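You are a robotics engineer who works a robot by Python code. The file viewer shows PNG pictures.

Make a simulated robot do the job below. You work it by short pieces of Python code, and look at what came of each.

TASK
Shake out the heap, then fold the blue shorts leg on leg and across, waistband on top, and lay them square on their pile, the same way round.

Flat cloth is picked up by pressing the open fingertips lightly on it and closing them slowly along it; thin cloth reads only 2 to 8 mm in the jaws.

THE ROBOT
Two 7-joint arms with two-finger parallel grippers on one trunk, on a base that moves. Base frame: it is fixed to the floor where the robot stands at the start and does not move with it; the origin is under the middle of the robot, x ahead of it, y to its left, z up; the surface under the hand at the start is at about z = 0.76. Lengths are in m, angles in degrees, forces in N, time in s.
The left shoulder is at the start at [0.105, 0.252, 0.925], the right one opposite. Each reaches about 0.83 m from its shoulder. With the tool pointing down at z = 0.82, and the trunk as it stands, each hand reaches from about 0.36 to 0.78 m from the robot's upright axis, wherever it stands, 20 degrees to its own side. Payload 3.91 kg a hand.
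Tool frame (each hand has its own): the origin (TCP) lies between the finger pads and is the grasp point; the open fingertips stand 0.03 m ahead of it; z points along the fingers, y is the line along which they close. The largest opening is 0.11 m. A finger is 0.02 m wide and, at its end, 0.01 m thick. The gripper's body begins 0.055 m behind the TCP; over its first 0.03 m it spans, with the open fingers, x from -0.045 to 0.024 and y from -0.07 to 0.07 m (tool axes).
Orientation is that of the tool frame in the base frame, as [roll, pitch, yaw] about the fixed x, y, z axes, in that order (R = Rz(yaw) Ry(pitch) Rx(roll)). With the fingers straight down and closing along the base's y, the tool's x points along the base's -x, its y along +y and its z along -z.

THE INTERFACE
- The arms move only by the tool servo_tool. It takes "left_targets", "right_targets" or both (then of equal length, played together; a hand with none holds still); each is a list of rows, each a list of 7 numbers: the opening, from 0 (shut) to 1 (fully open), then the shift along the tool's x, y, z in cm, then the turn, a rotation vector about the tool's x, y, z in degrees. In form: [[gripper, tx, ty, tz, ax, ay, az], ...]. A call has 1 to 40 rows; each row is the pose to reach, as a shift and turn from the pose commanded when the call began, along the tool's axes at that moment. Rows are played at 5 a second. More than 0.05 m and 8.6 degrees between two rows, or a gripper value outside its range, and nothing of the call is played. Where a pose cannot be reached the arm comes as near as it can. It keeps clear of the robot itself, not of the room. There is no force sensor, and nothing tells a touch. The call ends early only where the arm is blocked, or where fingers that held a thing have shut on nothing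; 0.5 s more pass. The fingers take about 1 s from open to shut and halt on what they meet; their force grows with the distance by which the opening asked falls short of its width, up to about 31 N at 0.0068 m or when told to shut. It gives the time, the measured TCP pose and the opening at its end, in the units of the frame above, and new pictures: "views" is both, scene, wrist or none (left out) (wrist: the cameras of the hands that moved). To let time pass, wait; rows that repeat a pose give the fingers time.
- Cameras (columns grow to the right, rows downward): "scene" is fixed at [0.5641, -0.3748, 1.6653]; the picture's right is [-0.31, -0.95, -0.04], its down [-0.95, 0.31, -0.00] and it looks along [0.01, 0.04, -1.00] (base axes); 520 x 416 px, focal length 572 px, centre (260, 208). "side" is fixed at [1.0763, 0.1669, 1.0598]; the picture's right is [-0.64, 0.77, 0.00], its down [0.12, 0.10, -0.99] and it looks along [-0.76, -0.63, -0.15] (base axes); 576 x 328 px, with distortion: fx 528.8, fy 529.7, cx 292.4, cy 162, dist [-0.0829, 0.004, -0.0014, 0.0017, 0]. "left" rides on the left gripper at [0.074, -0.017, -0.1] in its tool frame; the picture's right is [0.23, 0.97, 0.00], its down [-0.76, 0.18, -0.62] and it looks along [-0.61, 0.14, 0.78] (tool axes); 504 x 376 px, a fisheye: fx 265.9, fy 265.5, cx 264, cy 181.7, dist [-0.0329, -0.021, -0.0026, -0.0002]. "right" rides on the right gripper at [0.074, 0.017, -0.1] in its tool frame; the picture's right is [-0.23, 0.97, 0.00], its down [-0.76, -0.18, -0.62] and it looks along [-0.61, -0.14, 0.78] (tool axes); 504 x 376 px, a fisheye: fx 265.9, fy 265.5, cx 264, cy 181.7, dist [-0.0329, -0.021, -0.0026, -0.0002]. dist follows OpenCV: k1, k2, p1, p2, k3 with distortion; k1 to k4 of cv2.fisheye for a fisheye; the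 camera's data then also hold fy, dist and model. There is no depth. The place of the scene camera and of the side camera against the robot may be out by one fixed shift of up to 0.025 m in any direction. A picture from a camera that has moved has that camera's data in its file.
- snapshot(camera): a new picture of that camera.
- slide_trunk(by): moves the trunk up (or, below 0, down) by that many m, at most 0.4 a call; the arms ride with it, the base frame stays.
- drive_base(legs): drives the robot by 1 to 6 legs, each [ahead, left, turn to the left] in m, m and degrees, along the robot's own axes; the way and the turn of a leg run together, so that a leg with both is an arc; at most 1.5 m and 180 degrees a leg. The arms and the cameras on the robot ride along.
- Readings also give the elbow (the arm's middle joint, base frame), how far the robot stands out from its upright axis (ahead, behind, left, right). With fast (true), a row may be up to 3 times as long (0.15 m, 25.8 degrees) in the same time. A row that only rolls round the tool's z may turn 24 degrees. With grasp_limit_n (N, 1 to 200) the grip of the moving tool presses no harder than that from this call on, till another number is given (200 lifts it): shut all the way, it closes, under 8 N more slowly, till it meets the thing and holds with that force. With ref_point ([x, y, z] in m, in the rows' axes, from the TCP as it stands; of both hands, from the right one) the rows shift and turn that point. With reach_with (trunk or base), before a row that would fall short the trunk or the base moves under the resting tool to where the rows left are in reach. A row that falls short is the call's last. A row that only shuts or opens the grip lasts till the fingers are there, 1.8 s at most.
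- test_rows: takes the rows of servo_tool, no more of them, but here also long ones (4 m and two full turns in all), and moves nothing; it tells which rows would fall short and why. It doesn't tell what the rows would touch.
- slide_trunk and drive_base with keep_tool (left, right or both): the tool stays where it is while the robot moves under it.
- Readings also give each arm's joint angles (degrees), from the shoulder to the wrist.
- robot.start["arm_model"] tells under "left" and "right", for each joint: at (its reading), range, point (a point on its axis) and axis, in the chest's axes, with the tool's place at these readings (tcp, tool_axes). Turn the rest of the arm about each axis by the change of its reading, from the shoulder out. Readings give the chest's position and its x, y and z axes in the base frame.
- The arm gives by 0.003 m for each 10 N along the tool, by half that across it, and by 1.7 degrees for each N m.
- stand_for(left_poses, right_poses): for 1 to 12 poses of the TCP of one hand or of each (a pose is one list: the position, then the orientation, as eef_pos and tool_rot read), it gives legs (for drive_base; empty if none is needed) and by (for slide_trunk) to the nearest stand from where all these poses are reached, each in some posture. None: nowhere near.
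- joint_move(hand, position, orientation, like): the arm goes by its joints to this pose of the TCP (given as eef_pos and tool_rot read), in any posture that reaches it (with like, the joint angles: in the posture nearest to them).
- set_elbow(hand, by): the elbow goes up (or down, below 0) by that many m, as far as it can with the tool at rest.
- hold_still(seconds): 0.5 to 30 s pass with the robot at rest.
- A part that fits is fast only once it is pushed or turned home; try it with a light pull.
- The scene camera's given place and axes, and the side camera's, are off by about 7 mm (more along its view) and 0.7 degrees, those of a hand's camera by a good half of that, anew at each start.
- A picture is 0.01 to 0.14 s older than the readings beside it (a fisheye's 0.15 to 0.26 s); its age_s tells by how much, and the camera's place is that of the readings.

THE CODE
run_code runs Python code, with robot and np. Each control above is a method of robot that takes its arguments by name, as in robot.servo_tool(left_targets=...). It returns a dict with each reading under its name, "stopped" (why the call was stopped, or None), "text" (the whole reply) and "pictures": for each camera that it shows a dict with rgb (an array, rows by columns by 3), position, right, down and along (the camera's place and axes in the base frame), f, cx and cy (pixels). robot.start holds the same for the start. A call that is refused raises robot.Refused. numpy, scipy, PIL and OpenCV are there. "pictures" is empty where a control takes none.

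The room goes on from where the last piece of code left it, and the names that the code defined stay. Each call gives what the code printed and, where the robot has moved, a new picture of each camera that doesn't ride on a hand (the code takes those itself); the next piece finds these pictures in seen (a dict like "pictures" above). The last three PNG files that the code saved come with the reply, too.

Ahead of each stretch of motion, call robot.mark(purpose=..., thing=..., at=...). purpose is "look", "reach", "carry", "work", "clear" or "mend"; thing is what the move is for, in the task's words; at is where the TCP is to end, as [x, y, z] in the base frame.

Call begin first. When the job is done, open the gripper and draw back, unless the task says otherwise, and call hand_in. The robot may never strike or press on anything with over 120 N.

Request:
begin()

```text
The code runs in /workdir/runs/start0.
clock: 0.0
left_eef_pos: [0.4236, -0.0722, 1.0926]
left_tool_rot: [179.9, 0.3, -179.8]
left_gripper_width: 0.11
left_joint angles: [168.4, -5.5, -73.6, 62.8, 121.6, -115.5, 81.4]
left_elbow: [0.3569, 0.191, 1.136]
right_eef_pos: [0.3734, -0.4531, 1.0759]
right_tool_rot: [-179.7, -0.2, 179.8]
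right_gripper_width: 0.11
right_joint angles: [52.2, 136.5, 7.5, 94.7, 138.6, -104.2, 9.1]
right_elbow: [0.0819, -0.478, 1.17]
trunk travel left (down, up): [-0.185, 0.329]
robot x, y, heading: [0.0013, -0.0013, 0.1]
stands out: [0.47, 0.32, 0.31, 0.55]
chest position: [0.0899, 0.0, 0.9376]
chest axes: [[0.7679, 0.0, -0.6406], [0.0, 1.0, 0.0], [0.6406, 0.0, 0.7679]]
at 0 s; pictures: scene, side
```

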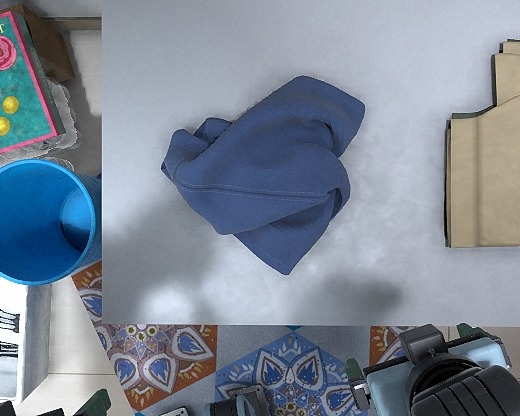

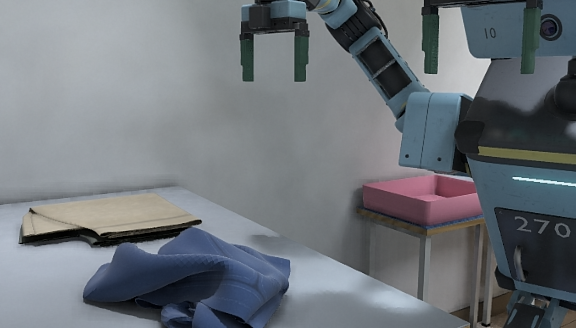

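```python
import cv2, json
from PIL import Image
print({k:(v if k not in('pictures','text') else '...') for k,v in robot.start.items()})
P={}
for c in ['scene','side','left','right']:
    r=robot.snapshot(camera=c)
    P[c]=r['pictures'][c]
    print(c,{k:v for k,v in P[c].items() if k!='rgb'})
def save(p,name,s=2,crop=None):
    im=p['rgb'] if isinstance(p,dict) else p
    if crop: im=im[crop[1]:crop[3],crop[0]:crop[2]]
    im=cv2.resize(np.ascontiguousarray(im),None,fx=s,fy=s,interpolation=cv2.INTER_CUBIC)
    Image.fromarray(im).save(name)
save(P['scene'],'scene.png',2.5)
save(P['left'],'left.png',2)
save(P['right'],'right.png',2)
```

```text
{'stopped': None, 'text': '...', 'clock': 0.0, 'left_eef_pos': [0.4236, -0.0722, 1.0926], 'left_tool_rot': [179.9, 0.3, -179.8], 'left_gripper_width': 0.11, 'left_joint angles': [168.4, -5.5, -73.6, 62.8, 121.6, -115.5, 81.4], 'left_elbow': [0.3569, 0.191, 1.136], 'right_eef_pos': [0.3734, -0.4531, 1.0759], 'right_tool_rot': [-179.7, -0.2, 179.8], 'right_gripper_width': 0.11, 'right_joint angles': [52.2, 136.5, 7.5, 94.7, 138.6, -104.2, 9.1], 'right_elbow': [0.0819, -0.478, 1.17], 'trunk travel left (down, up)': [-0.185, 0.329], 'robot x, y, heading': [0.0013, -0.0013, 0.1], 'stands out': [0.47, 0.32, 0.31, 0.55], 'chest position': [0.0899, 0.0, 0.9376], 'chest axes': [[0.7679, 0.0, -0.6406], [0.0, 1.0, 0.0], [0.6406, 0.0, 0.7679]], 'pictures': '...', 'arm_model': {'left': {'at': [168.41, -5.52, -73.58, 62.75, 121.56, -115.47, 81.43], 'range': [[-66.0, 170.0], [-23.0, 147.0], [-147.0, 147.0], [2.0, 144.0], [-164.0, 164.0], [-115.0, 115.0], [-172.0, 172.0]], 'point': [[0.02, 0.182, 0.0], [0.02, 0.252, 0.0], [0.04, 0.2424, 0.0974], [0.0777, 0.1914, 0.3235], [0.0703, 0.1142, 0.3909], [0.0345, -0.0724, 0.478], [0.0699, -0.0723, 0.4359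]], 'axis': [[0.0, -1.0, 0.0], [-0.9796, 0.0, 0.2009], [-0.2, 0.0961, -0.9751], [0.9342, -0.2814, -0.2193], [0.1711, 0.8928, -0.4166], [-0.7557, -0.1524, -0.637], [-0.6444, -0.0013, 0.7647]], 'slides': [False, False, False, False, False, False, False], 'tcp': [0.1569, -0.0721, 0.3327], 'tool_axes': [[-0.7647, -0.0035, -0.6444], [-0.0035, 1.0, -0.0013], [0.6444, 0.0013, -0.7647]]}, 'right': {'at': [52.23, 136.53, 7.53, 94.71, 138.57, -104.24, 9.09], 'range': [[-66.0, 170.0], [-23.0, 147.0], [-147.0, 147.0], [2.0, 144.0], [-164.0, 164.0], [-115.0, 115.0], [-172.0, 172.0]], 'point': [[0.02, -0.182, 0.0], [0.02, -0.252, 0.0], [-0.0373, -0.3207, 0.0444], [-0.1548, -0.4781, 0.1731], [-0.1136, -0.4836, 0.267], [0.0078, -0.452, 0.4341], [0.0429, -0.4523, 0.3917]], 'axis': [[0.0, -1.0, 0.0], [-0.6124, 0.0, -0.7905], [-0.5737, -0.688, 0.4444], [-0.6195, 0.7194, 0.3141], [0.5811, 0.1513, 0.7996], [0.1152, -0.988, 0.1032], [0.6379, -0.0061, -0.7701]], 'slides': [False, False, False, False, False, False, False], 'tcp': [0.129, -0.4531, 0.2878], 'tool_axes': [[-0.7701, 0.0035, -0.6379], [0.0065, 1.0, -0.0024], [0.6379, -0.0061, -0.7701]]}}}
scene {'position': array([ 0.5641, -0.3748,  1.6653]), 'right': array([-0.313 , -0.9489, -0.0395]), 'down': array([-0.9497,  0.3133, -0.0024]), 'along': array([ 0.0146,  0.0367, -0.9992]), 'f': 571.5, 'cx': 260.0, 'cy': 208.0, 'age_s': 0.103}
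side {'position': array([1.0763, 0.1669, 1.0598]), 'right': array([-0.6385,  0.7696,  0.    ]), 'down': array([ 0.118 ,  0.0979, -0.9882]), 'along': array([-0.7605, -0.6309, -0.1533]), 'f': 528.8, 'cx': 292.4, 'cy': 162.0, 'fy': 529.7, 'dist': array([-0.0829,  0.004 , -0.0014,  0.0017,  0.    ]), 'model': 'radial', 'age_s': 0.13}
left {'position': array([ 0.3487, -0.09  ,  1.1922]), 'right': array([-2.305e-01,  9.731e-01,  4.000e-04]), 'down': array([0.7571, 0.179 , 0.6283]), 'along': array([ 0.6113,  0.1451, -0.778 ]), 'f': 265.9, 'cx': 264.0, 'cy': 181.7, 'fy': 265.5, 'dist': array([-0.0329, -0.021 , -0.0026, -0.0002]), 'model': 'fisheye', 'age_s': 0.191}
right {'position': array([ 0.3002, -0.4352,  1.1755]), 'right': array([ 0.2309,  0.9729, -0.0059]), 'down': array([ 0.7624, -0.1772,  0.6224]), 'along': array([ 0.6045, -0.1483, -0.7826]), 'f': 265.9, 'cx': 264.0, 'cy': 181.7, 'fy': 265.5, 'dist': array([-0.0329, -0.021 , -0.0026, -0.0002]), 'model': 'fisheye', 'age_s': 0.18}
at 0 s; pictures: scene.png, left.png, right.png
```

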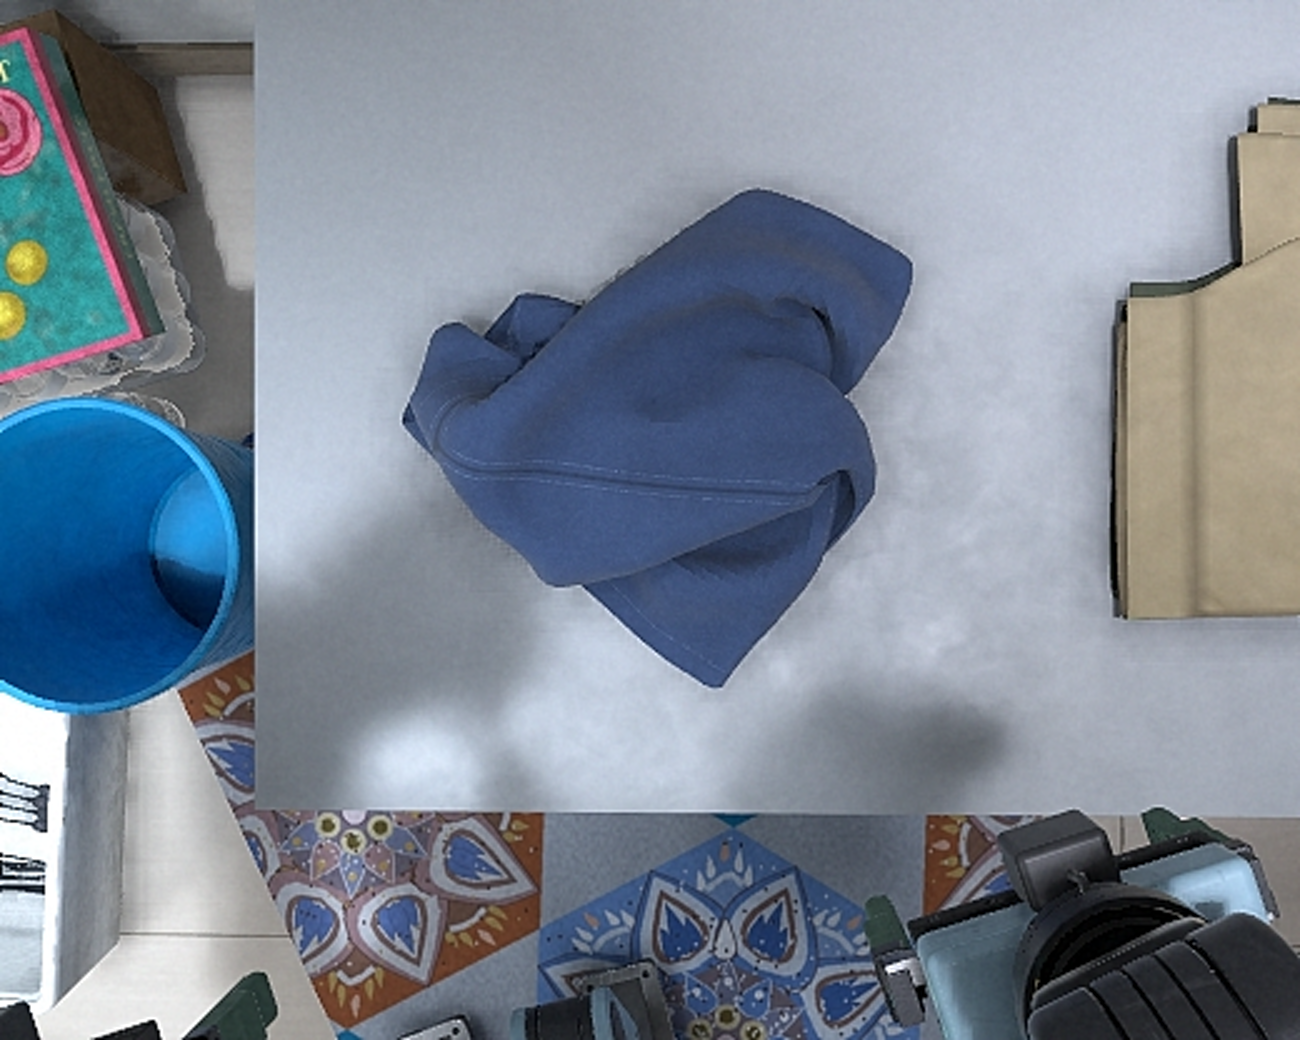

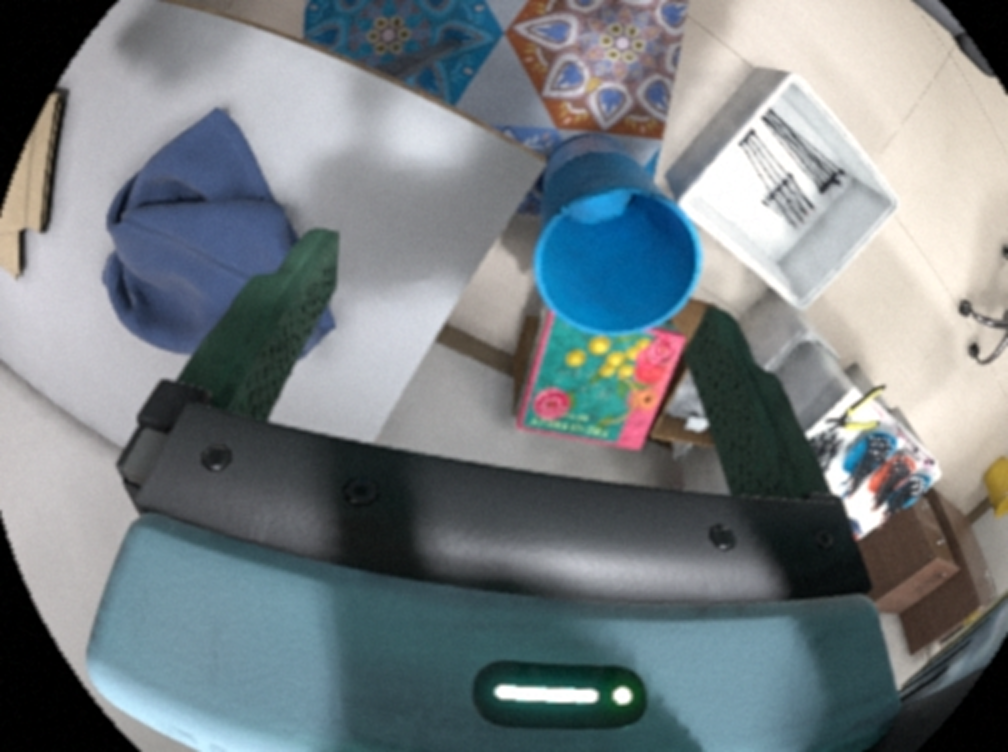

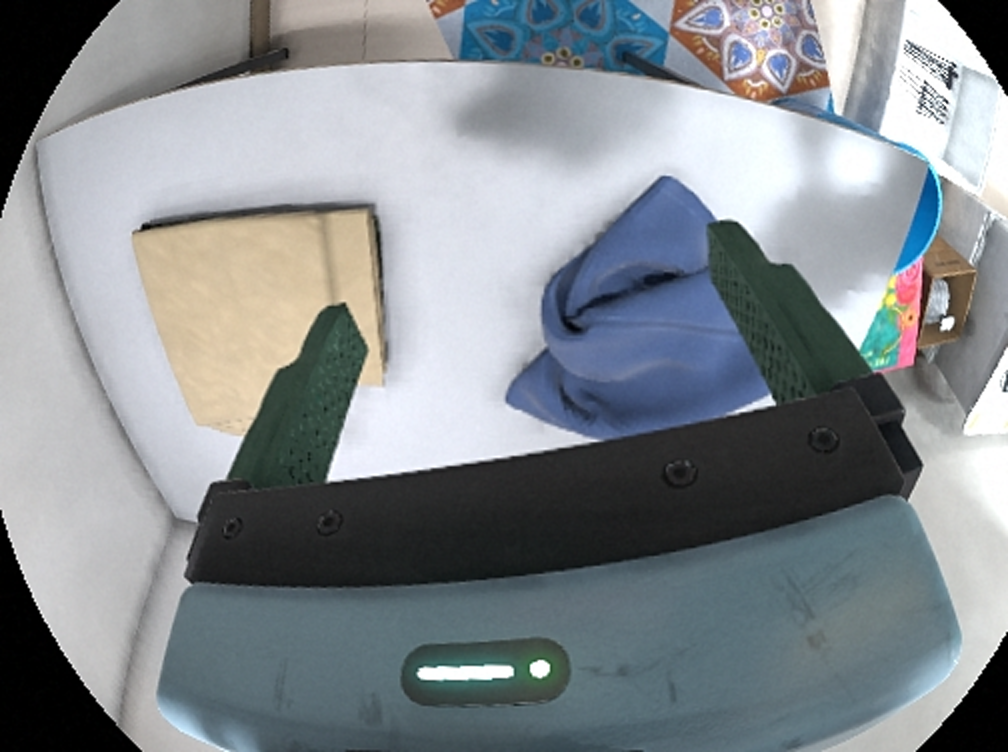

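```python
def axes(p): return np.array([p['right'],p['down'],p['along']],float)
def proj(p,X):
    X=np.asarray(X,float); sh=X.shape[:-1]
    c=(X.reshape(-1,3)-p['position'])@axes(p).T
    fx=p['f'];fy=p.get('fy',fx);m=p.get('model')
    if m=='fisheye':
        r=np.hypot(c[:,0],c[:,1]);th=np.arctan2(r,c[:,2]);k=p['dist']
        td=th*(1+k[0]*th**2+k[1]*th**4+k[2]*th**6+k[3]*th**8)
        x=c[:,0]/np.maximum(r,1e-9)*td;y=c[:,1]/np.maximum(r,1e-9)*td
        bad=th>1.35
    else:
        x=c[:,0]/c[:,2];y=c[:,1]/c[:,2];bad=c[:,2]<0.01
        if m:
            k1,k2,p1,p2,k3=p['dist'];r2=x*x+y*y;bad|=r2>1.2
            f=1+k1*r2+k2*r2**2+k3*r2**3
            x,y=x*f+2*p1*x*y+p2*(r2+2*x*x),y*f+p1*(r2+2*y*y)+2*p2*x*y
    uv=np.stack([fx*x+p['cx'],fy*y+p['cy']],-1);uv[bad]=-1000
    return uv.reshape(*sh,2)
def ray(p,u,v):
    fx=p['f'];fy=p.get('fy',fx);m=p.get('model')
    x=(u-p['cx'])/fx;y=(v-p['cy'])/fy
    if m=='fisheye':
        td=np.hypot(x,y);k=p['dist'];th=td
        for i in range(30): th=td/(1+k[0]*th**2+k[1]*th**4+k[2]*th**6+k[3]*th**8)
        d=np.array([x/max(td,1e-9)*np.sin(th),y/max(td,1e-9)*np.sin(th),np.cos(th)])
    else:
        if m:
            K=np.array([[fx,0,p['cx']],[0,fy,p['cy']],[0,0,1]])
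            x,y=cv2.undistortPoints(np.array([[[u,v]]],float),K,np.array(p['dist']))[0,0]
        d=np.array([x,y,1.])
    d=d@axes(p);return d/np.linalg.norm(d)
def hit(p,u,v,z=0.76):
    d=ray(p,u,v);return p['position']+d*(z-p['position'][2])/d[2]
def tri(obs):
    A=np.zeros((3,3));b=np.zeros(3)
    for p,u,v in obs:
        d=ray(p,u,v);M=np.eye(3)-np.outer(d,d);A+=M;b+=M@p['position']
    X=np.linalg.solve(A,b)
    return X,[np.round(proj(p,X)-[u,v],1) for p,u,v in obs]
np.set_printoptions(precision=4,suppress=True,linewidth=150)
S=P['scene']
a=hit(S,102,324);b=hit(S,519,327);c=hit(S,102,0)
print(a,b,c,np.degrees(np.arctan2(*(b-a)[[1,0]])),np.degrees(np.arctan2(*(c-a)[[1,0]])))
TH=np.radians(-18.4)
EA=np.array([np.cos(TH),np.sin(TH),0]);EL=np.array([-np.sin(TH),np.cos(TH),0])
def W(a,l,z): return a*EA+l*EL+np.array([0,0,z])
def T(X): X=np.asarray(X);return np.array([X@EA,X@EL,X[2]])
def ortho(p,z=0.76,ar=(0.35,1.2),lr=(-1.1,0.25),s=900,grid=True):
    aa=np.arange(ar[1],ar[0],-1/s);ll=np.arange(lr[1],lr[0],-1/s)
    L,A=np.meshgrid(ll,aa)
    X=A[...,None]*EA+L[...,None]*EL+np.array([0,0,z])
    uv=proj(p,X).astype(np.float32)
    im=cv2.remap(np.ascontiguousarray(p['rgb']),uv[...,0],uv[...,1],cv2.INTER_CUBIC)
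    if grid:
        o=im.copy()
        for g in np.arange(np.ceil(ar[0]*10)/10,ar[1],0.1):
            y=int(round((ar[1]-g)*s));cv2.line(o,(0,y),(o.shape[1],y),(255,255,0),1);cv2.putText(im,'%.1f'%g,(2,y-2),0,0.5,(255,0,0),1);cv2.putText(o,'%.1f'%g,(2,y-2),0,0.5,(255,0,0),1)
        for g in np.arange(np.ceil(lr[0]*10)/10,lr[1],0.1):
            x=int(round((lr[1]-g)*s));cv2.line(o,(x,0),(x,o.shape[0]),(255,255,0),1);cv2.putText(im,'%.1f'%g,(x+2,14),0,0.5,(255,0,0),1);cv2.putText(o,'%.1f'%g,(x+2,14),0,0.5,(255,0,0),1)
        im=cv2.addWeighted(im,0.65,o,0.35,0)
    return im
for c in ['scene','right','side']:
    Image.fromarray(ortho(P[c])).save('o_%s.png'%c)
print(T(a),T(b))
```

```text
[ 0.4802 -0.0428  0.76  ] [ 0.275  -0.6667  0.76  ] [ 0.9737 -0.2052  0.76  ] -108.20881123208581 -18.213474732765008
[0.4692 0.111  0.76  ] [ 0.4713 -0.5458  0.76  ]
at 0 s; pictures: o_scene.png, o_right.png, o_side.png
```

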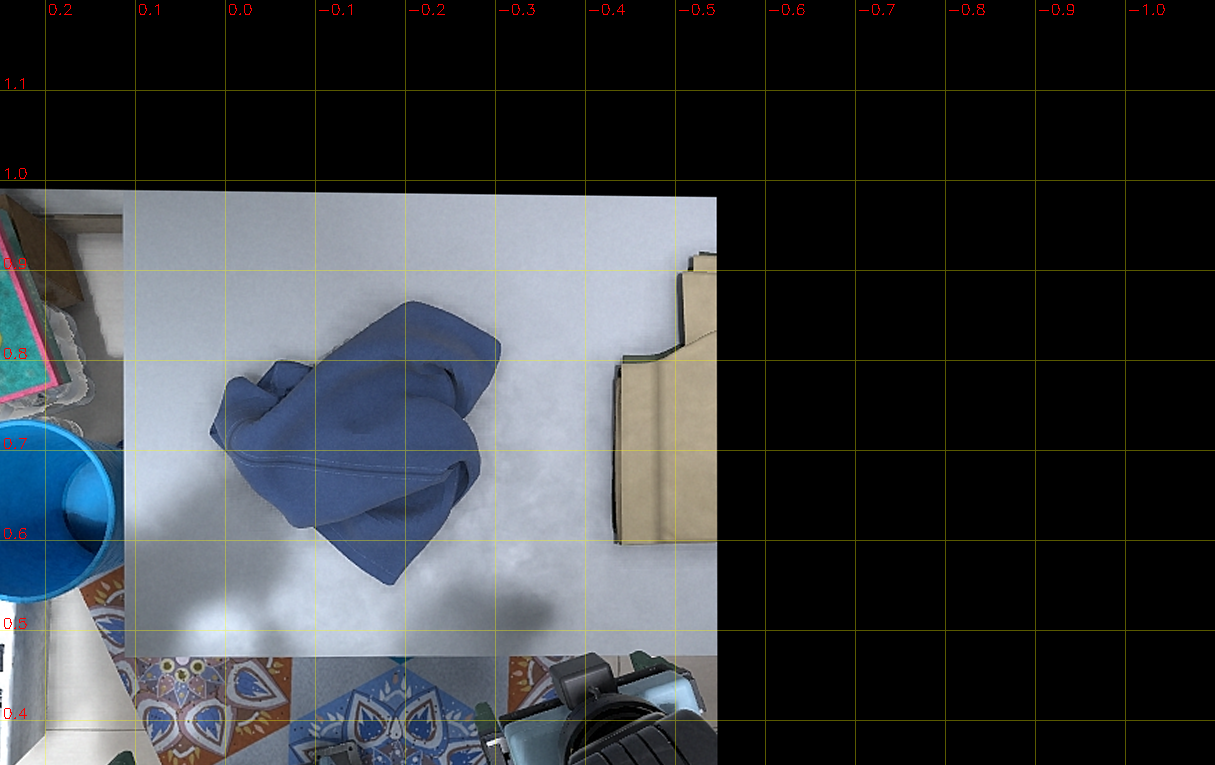

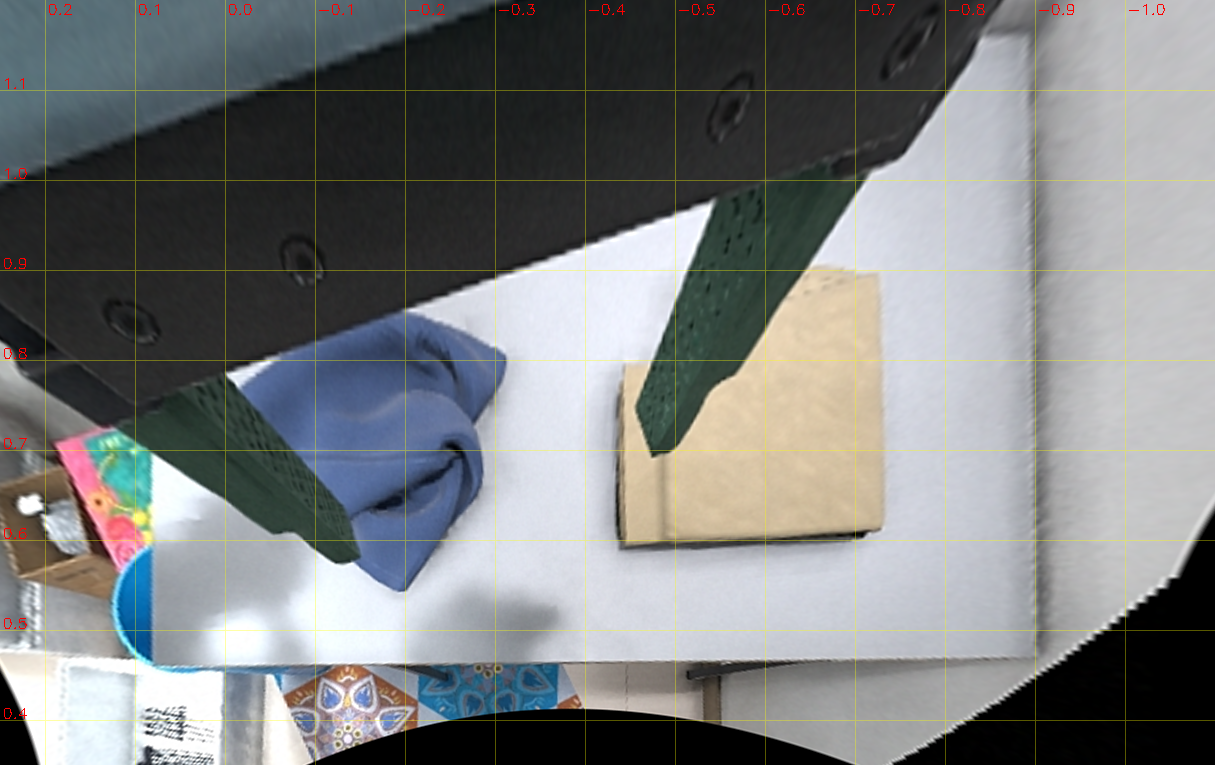

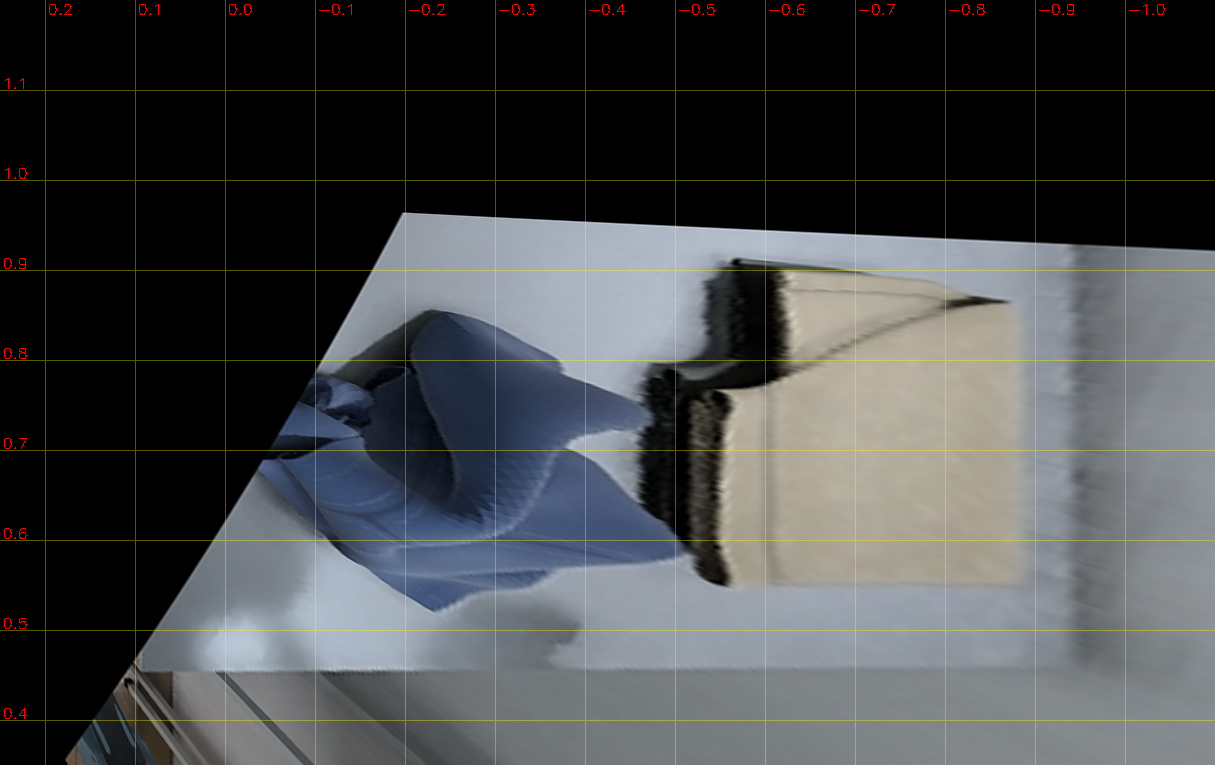

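```python
def enh(im,g=0.7):
    im=im.astype(np.float32);lo,hi=np.percentile(im,0.5),np.percentile(im,90)
    return (np.clip((im-lo)/(hi-lo),0,1)**g*255).astype(np.uint8)
def avg(c,n=6):
    ps=[robot.snapshot(camera=c)['pictures'][c] for i in range(n)]
    p=dict(ps[-1]);p['rgb']=np.mean([q['rgb'] for q in ps],0).astype(np.uint8);return p
A0={c:avg(c,4) for c in ['scene','side','right','left']}
save(enh(A0['scene']['rgb'][60:290,145:385],1.0),'a.png',5)
save(enh(A0['side']['rgb'][180:328,0:310],0.9),'b.png',4.5)
save(enh(A0['right']['rgb'][70:240,50:420],1.0),'c.png',3.6)
```

```text
at 0 s; pictures: a.png, b.png, c.png
```

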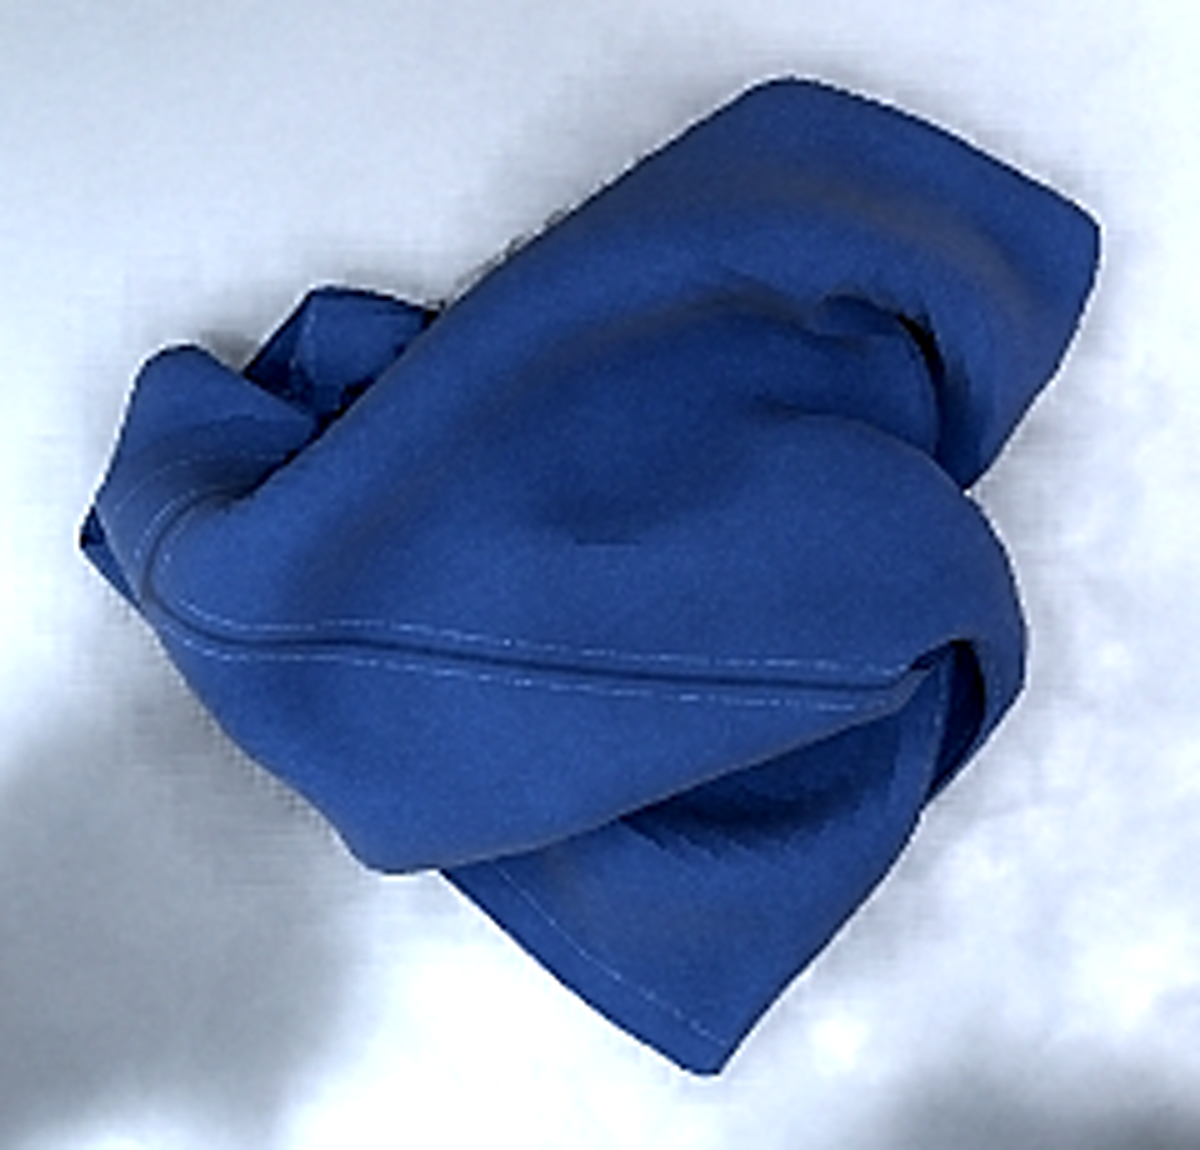

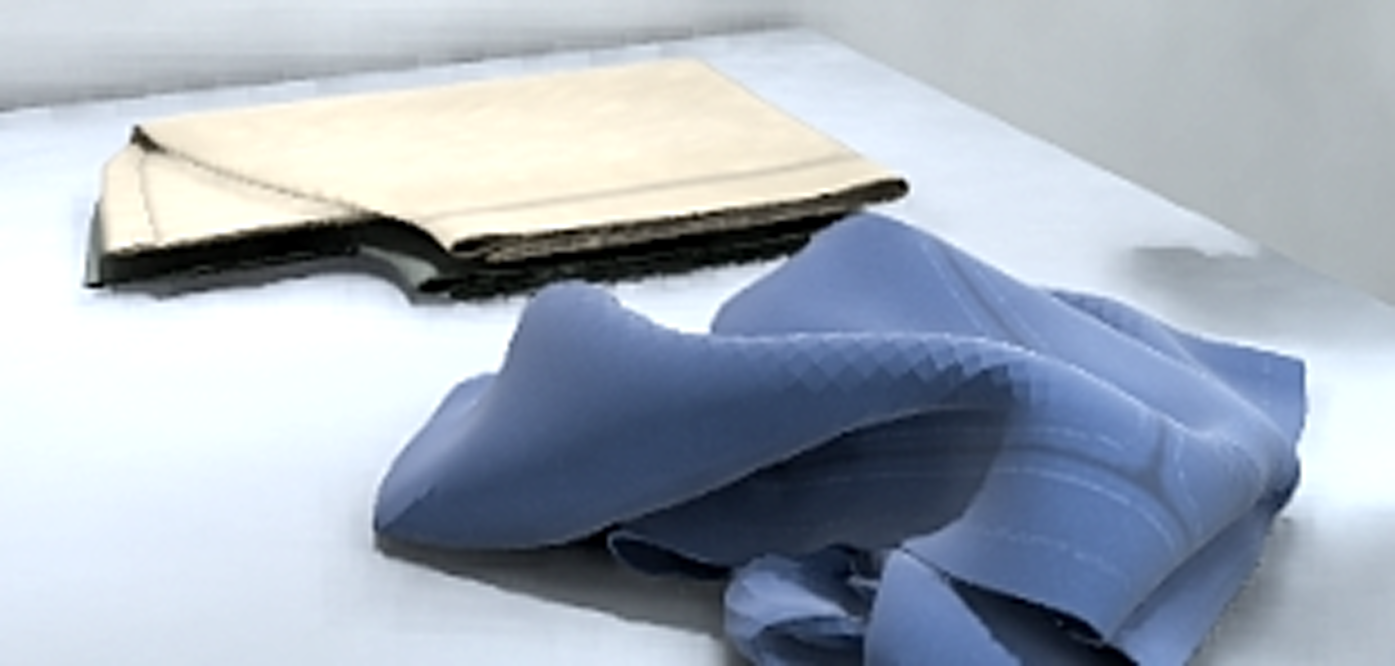

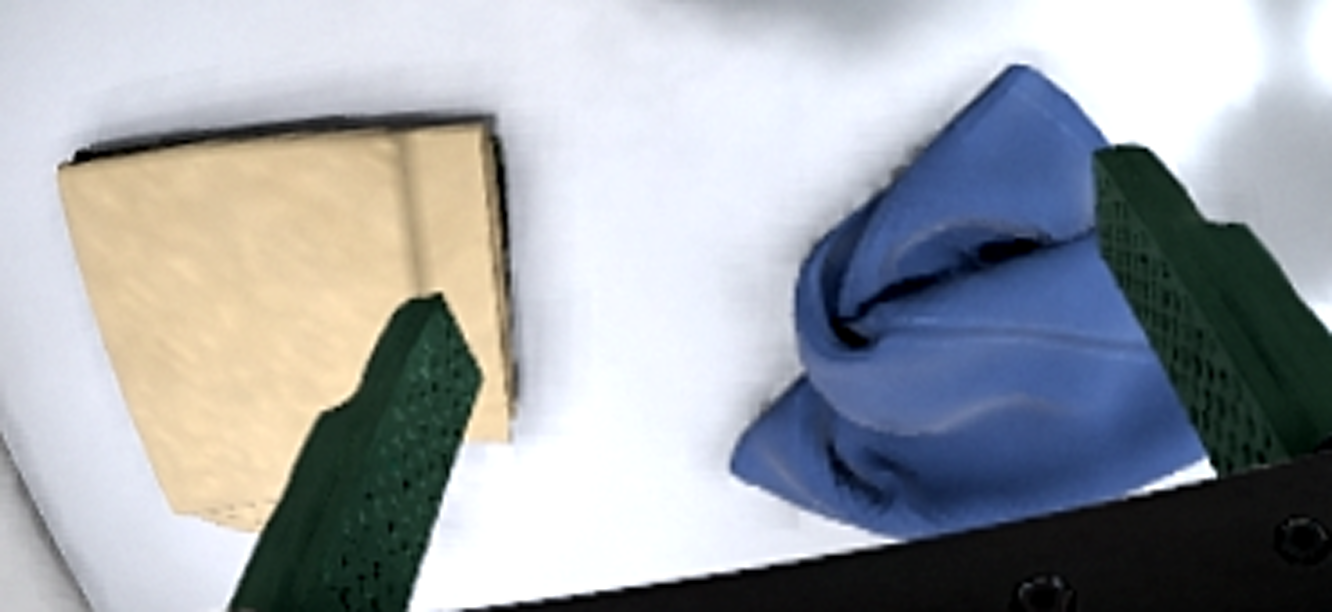

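```python
def enhb(im,lo=20,hi=170):
    g=im.astype(np.float32).mean(2)
    return np.repeat((np.clip((g-lo)/(hi-lo),0,1)*255).astype(np.uint8)[...,None],3,2)
A0={c:avg(c,10) for c in ['scene','side','right','left']}
save(enhb(A0['scene']['rgb'][95:245,150:300],30,120),'a.png',8)
save(enhb(A0['side']['rgb'][215:328,75:300],10,130),'b.png',6.5)
save(A0['side'],'c.png',2.5)
from scipy.spatial.transform import Rotation as Rot
for a_ in [0.8,0.9,1.0,1.1]:
    p=W(a_,-0.1,0.79)
    print(a_,robot.stand_for(left_poses=[list(p)+[180,0,180-18.4]]))
```

```text
0.8 {'stopped': None, 'text': 'legs: [[0.15, -0.45, 0.0]]\nby: 0.0', 'legs': [[0.15, -0.45, 0.0]], 'by': 0.0, 'pictures': {}}
0.9 {'stopped': None, 'text': 'legs: [[0.15, -0.375, 0.0], [0.0, 0.0, -30.0]]\nby: 0.0', 'legs': [[0.15, -0.375, 0.0], [0.0, 0.0, -30.0]], 'by': 0.0, 'pictures': {}}
1.0 {'stopped': None, 'text': 'legs: [[0.15, -0.375, 0.0], [0.0, 0.0, -60.0]]\nby: 0.0', 'legs': [[0.15, -0.375, 0.0], [0.0, 0.0, -60.0]], 'by': 0.0, 'pictures': {}}
1.1 {'stopped': None, 'text': 'legs: [[0.3, -0.6, 0.0], [0.0, 0.0, -30.0]]\nby: 0.2', 'legs': [[0.3, -0.6, 0.0], [0.0, 0.0, -30.0]], 'by': 0.2, 'pictures': {}}
at 0 s; pictures: scene, side, a.png, b.png, c.png
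```

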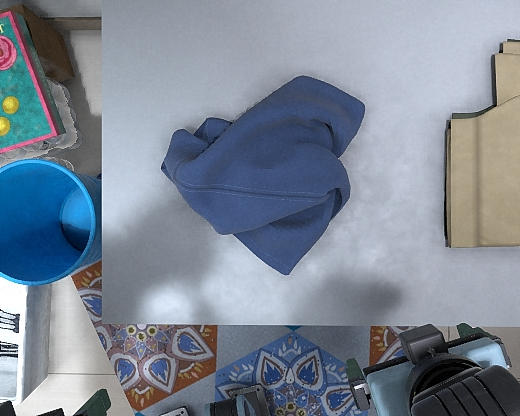

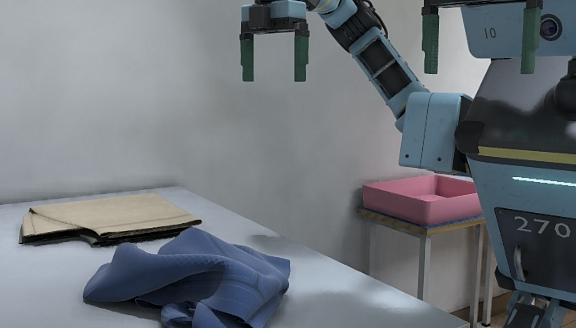

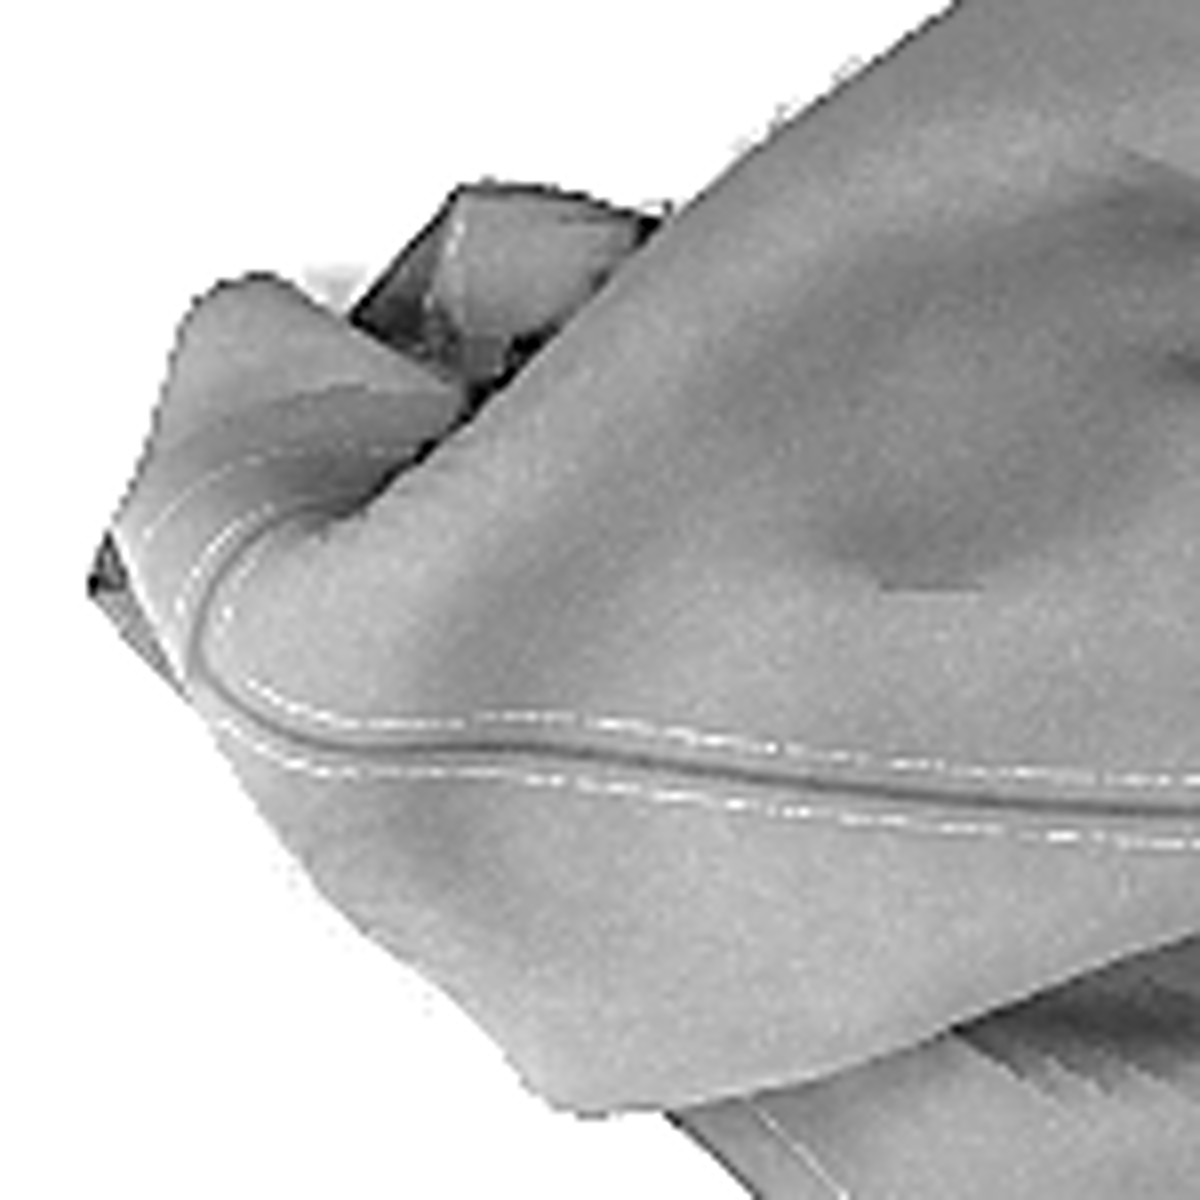

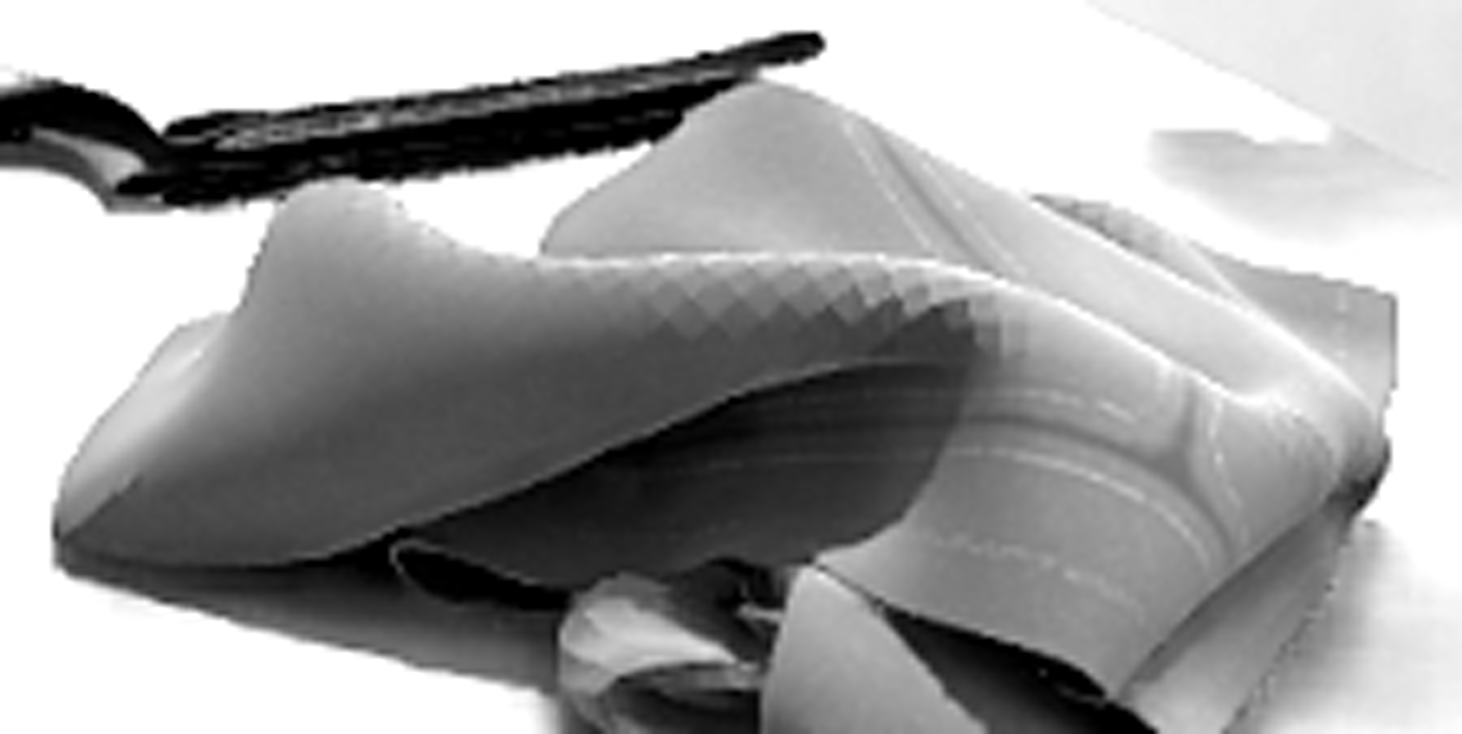

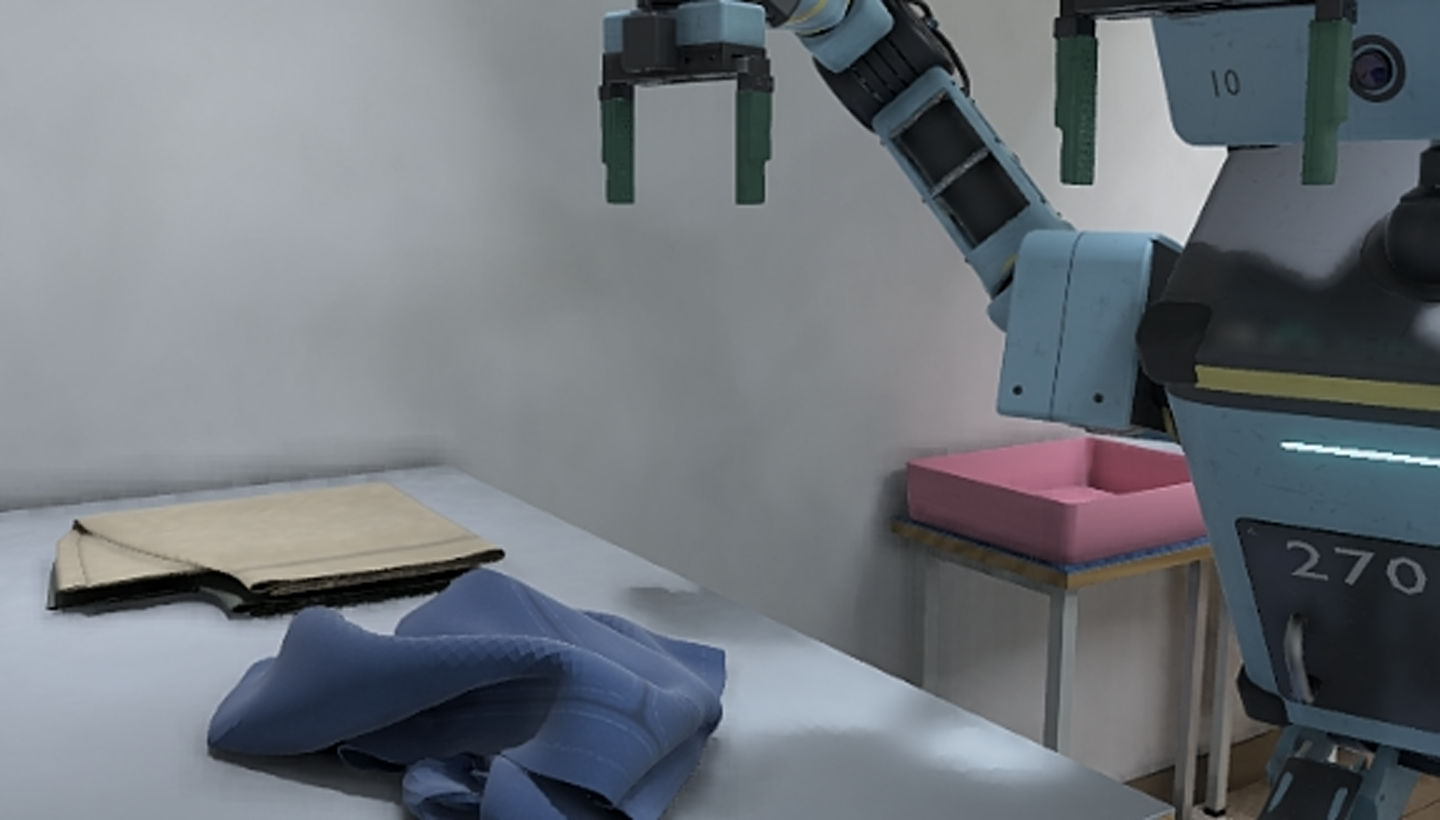

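```python
R_=A0['right'];L_=A0['left'];D_=A0['side'];S_=A0['scene']
for uv in [(312,28),(335,37),(143,27),(95,40)]:
    print(uv,T(hit(R_,*uv,z=0.02)))
for uv in [(232,15),(195,38)]:
    print('L',uv,T(hit(L_,*uv,z=0.02)))
X,e=tri([(S_,175,177.5),(D_,258.8,288.8)]);print('junction',T(X),e)
X,e=tri([(S_,286.5,274.5),(D_,289.5,260),(R_,333,88.5),(L_,110,54)]);print('hem corner',T(X),e)
X,e=tri([(S_,102,324),(D_,469,326),(R_,463,81),(L_,273,79)]);print('table corner',T(X),e)
print('waist corner',T(hit(D_,136.5,298.8,0.78)),T(hit(D_,136.5,298.8,0.77)))
Image.fromarray(ortho(R_,z=0.02,ar=(-0.2,0.9),lr=(-1.2,0.6),s=650)).save('a.png')
Image.fromarray(ortho(L_,z=0.02,ar=(-0.2,0.9),lr=(-1.0,0.8),s=650)).save('b.png')
Image.fromarray(ortho(S_,z=0.02,ar=(-0.2,0.9),lr=(-1.0,0.8),s=650)).save('c.png')
```

```text
(312, 28) [ 0.4943 -0.1158  0.02  ]
(335, 37) [ 0.5171 -0.0103  0.02  ]
(143, 27) [ 0.5046 -0.8623  0.02  ]
(95, 40) [ 0.5286 -1.1484  0.02  ]
L (232, 15) [ 0.4668 -0.0666  0.02  ]
L (195, 38) [ 0.6352 -0.1586  0.02  ]
junction [ 0.6978 -0.0162  0.8211] [array([-0.9,  1.8]), array([-2.6,  0.2])]
hem corner [ 0.5469 -0.1881  0.7689] [array([2.6, 3. ]), array([-0.1,  5. ]), array([5.2, 3.5]), array([-3.5, -0.9])]
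table corner [0.4642 0.1029 0.7531] [array([6.3, 2.3]), array([0.9, 6.6]), array([5.3, 3.3]), array([-2.4, -0.4])]
waist corner [ 0.8011 -0.1549  0.78  ] [ 0.7951 -0.1783  0.77  ]
at 0 s; pictures: a.png, b.png, c.png
```

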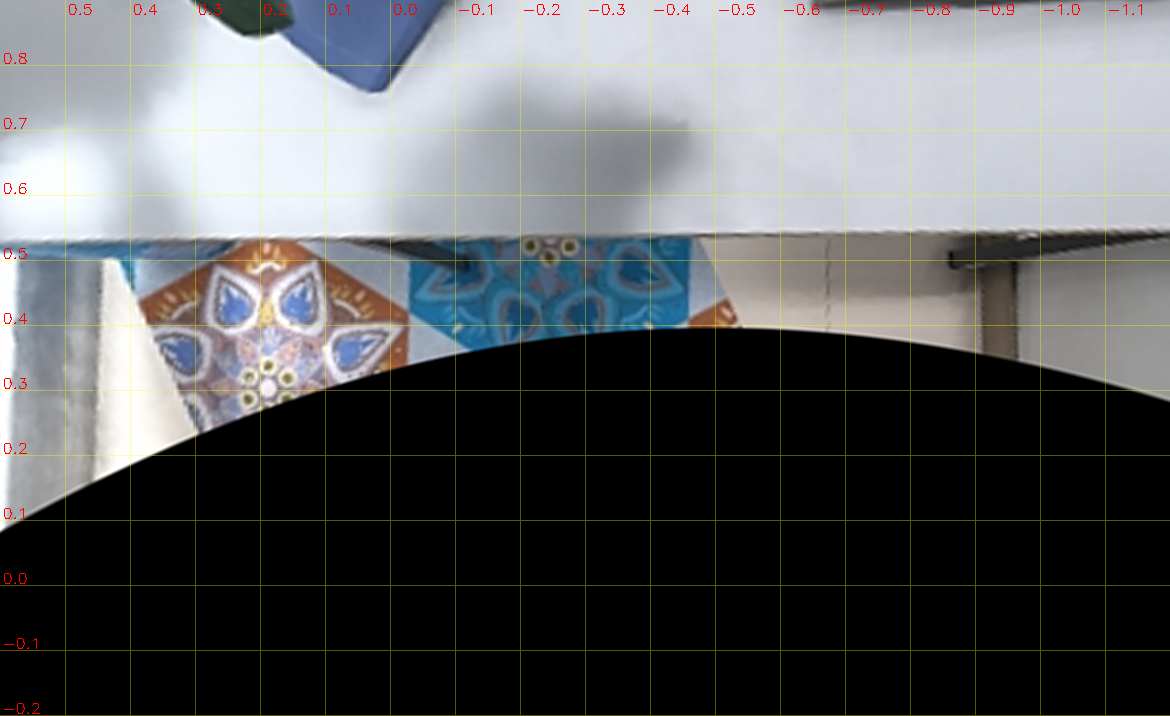

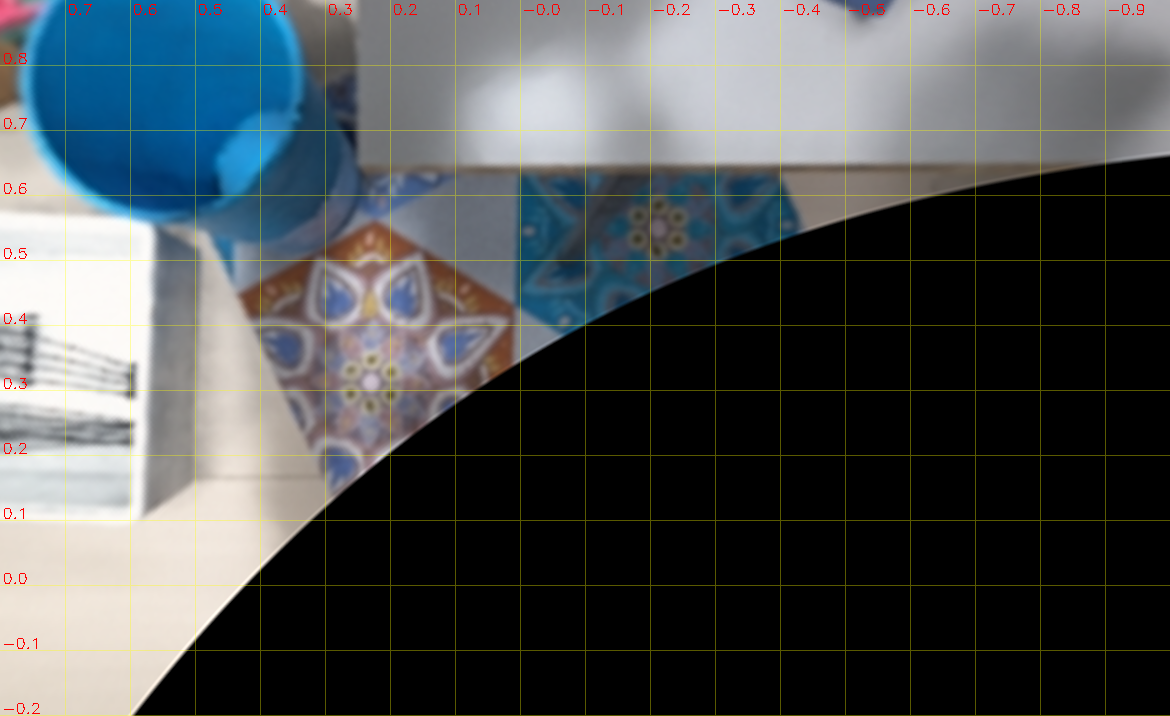

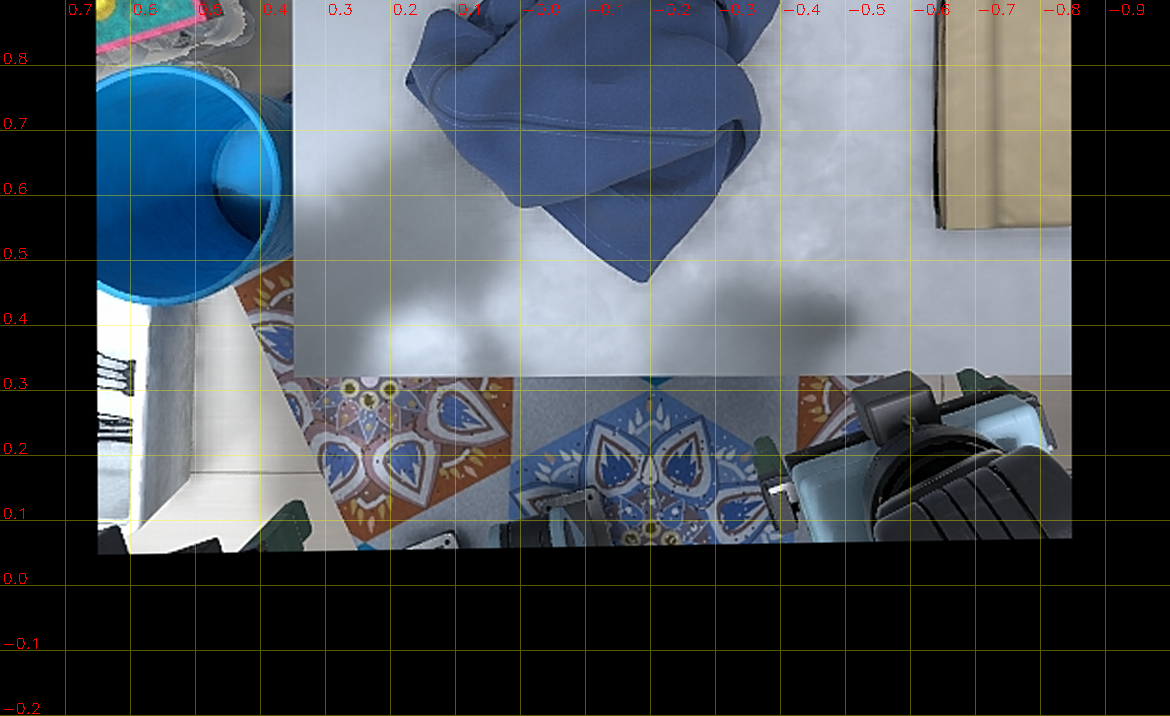

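```python
save(S_['rgb'][340:416,0:340],'a.png',4.2)
im=D_['rgb'].copy();im=cv2.resize(im,None,fx=2.5,fy=2.5)
for x in np.arange(-0.2,0.41,0.1):
    pts=proj(D_,np.array([[x,0,z] for z in np.arange(0.4,1.3,0.1)]))*2.5
    for q,z in zip(pts,np.arange(0.4,1.3,0.1)):
        if q[0]>0: cv2.circle(im,tuple(int(v) for v in q),3,(255,255,0),-1);cv2.putText(im,'%.1f,%.1f'%(x,z),tuple(int(v) for v in q),0,0.4,(255,0,0),1)
Image.fromarray(im).save('b.png')
for uv in [(258,386),(215,405),(180,407)]:
    print([hit(S_,*uv,z=z) for z in (0.05,0.2,0.4)])
```

```text
[array([ 0.1116, -0.1525,  0.05  ]), array([ 0.1536, -0.1731,  0.2   ]), array([ 0.2096, -0.2007,  0.4   ])]
[array([ 0.0973, -0.0193,  0.05  ]), array([ 0.1406, -0.0523,  0.2   ]), array([ 0.1984, -0.0963,  0.4   ])]
[array([0.1219, 0.0777, 0.05  ]), array([0.1629, 0.0357, 0.2   ]), array([ 0.2177, -0.0203,  0.4   ])]
at 0 s; pictures: a.png, b.png
```

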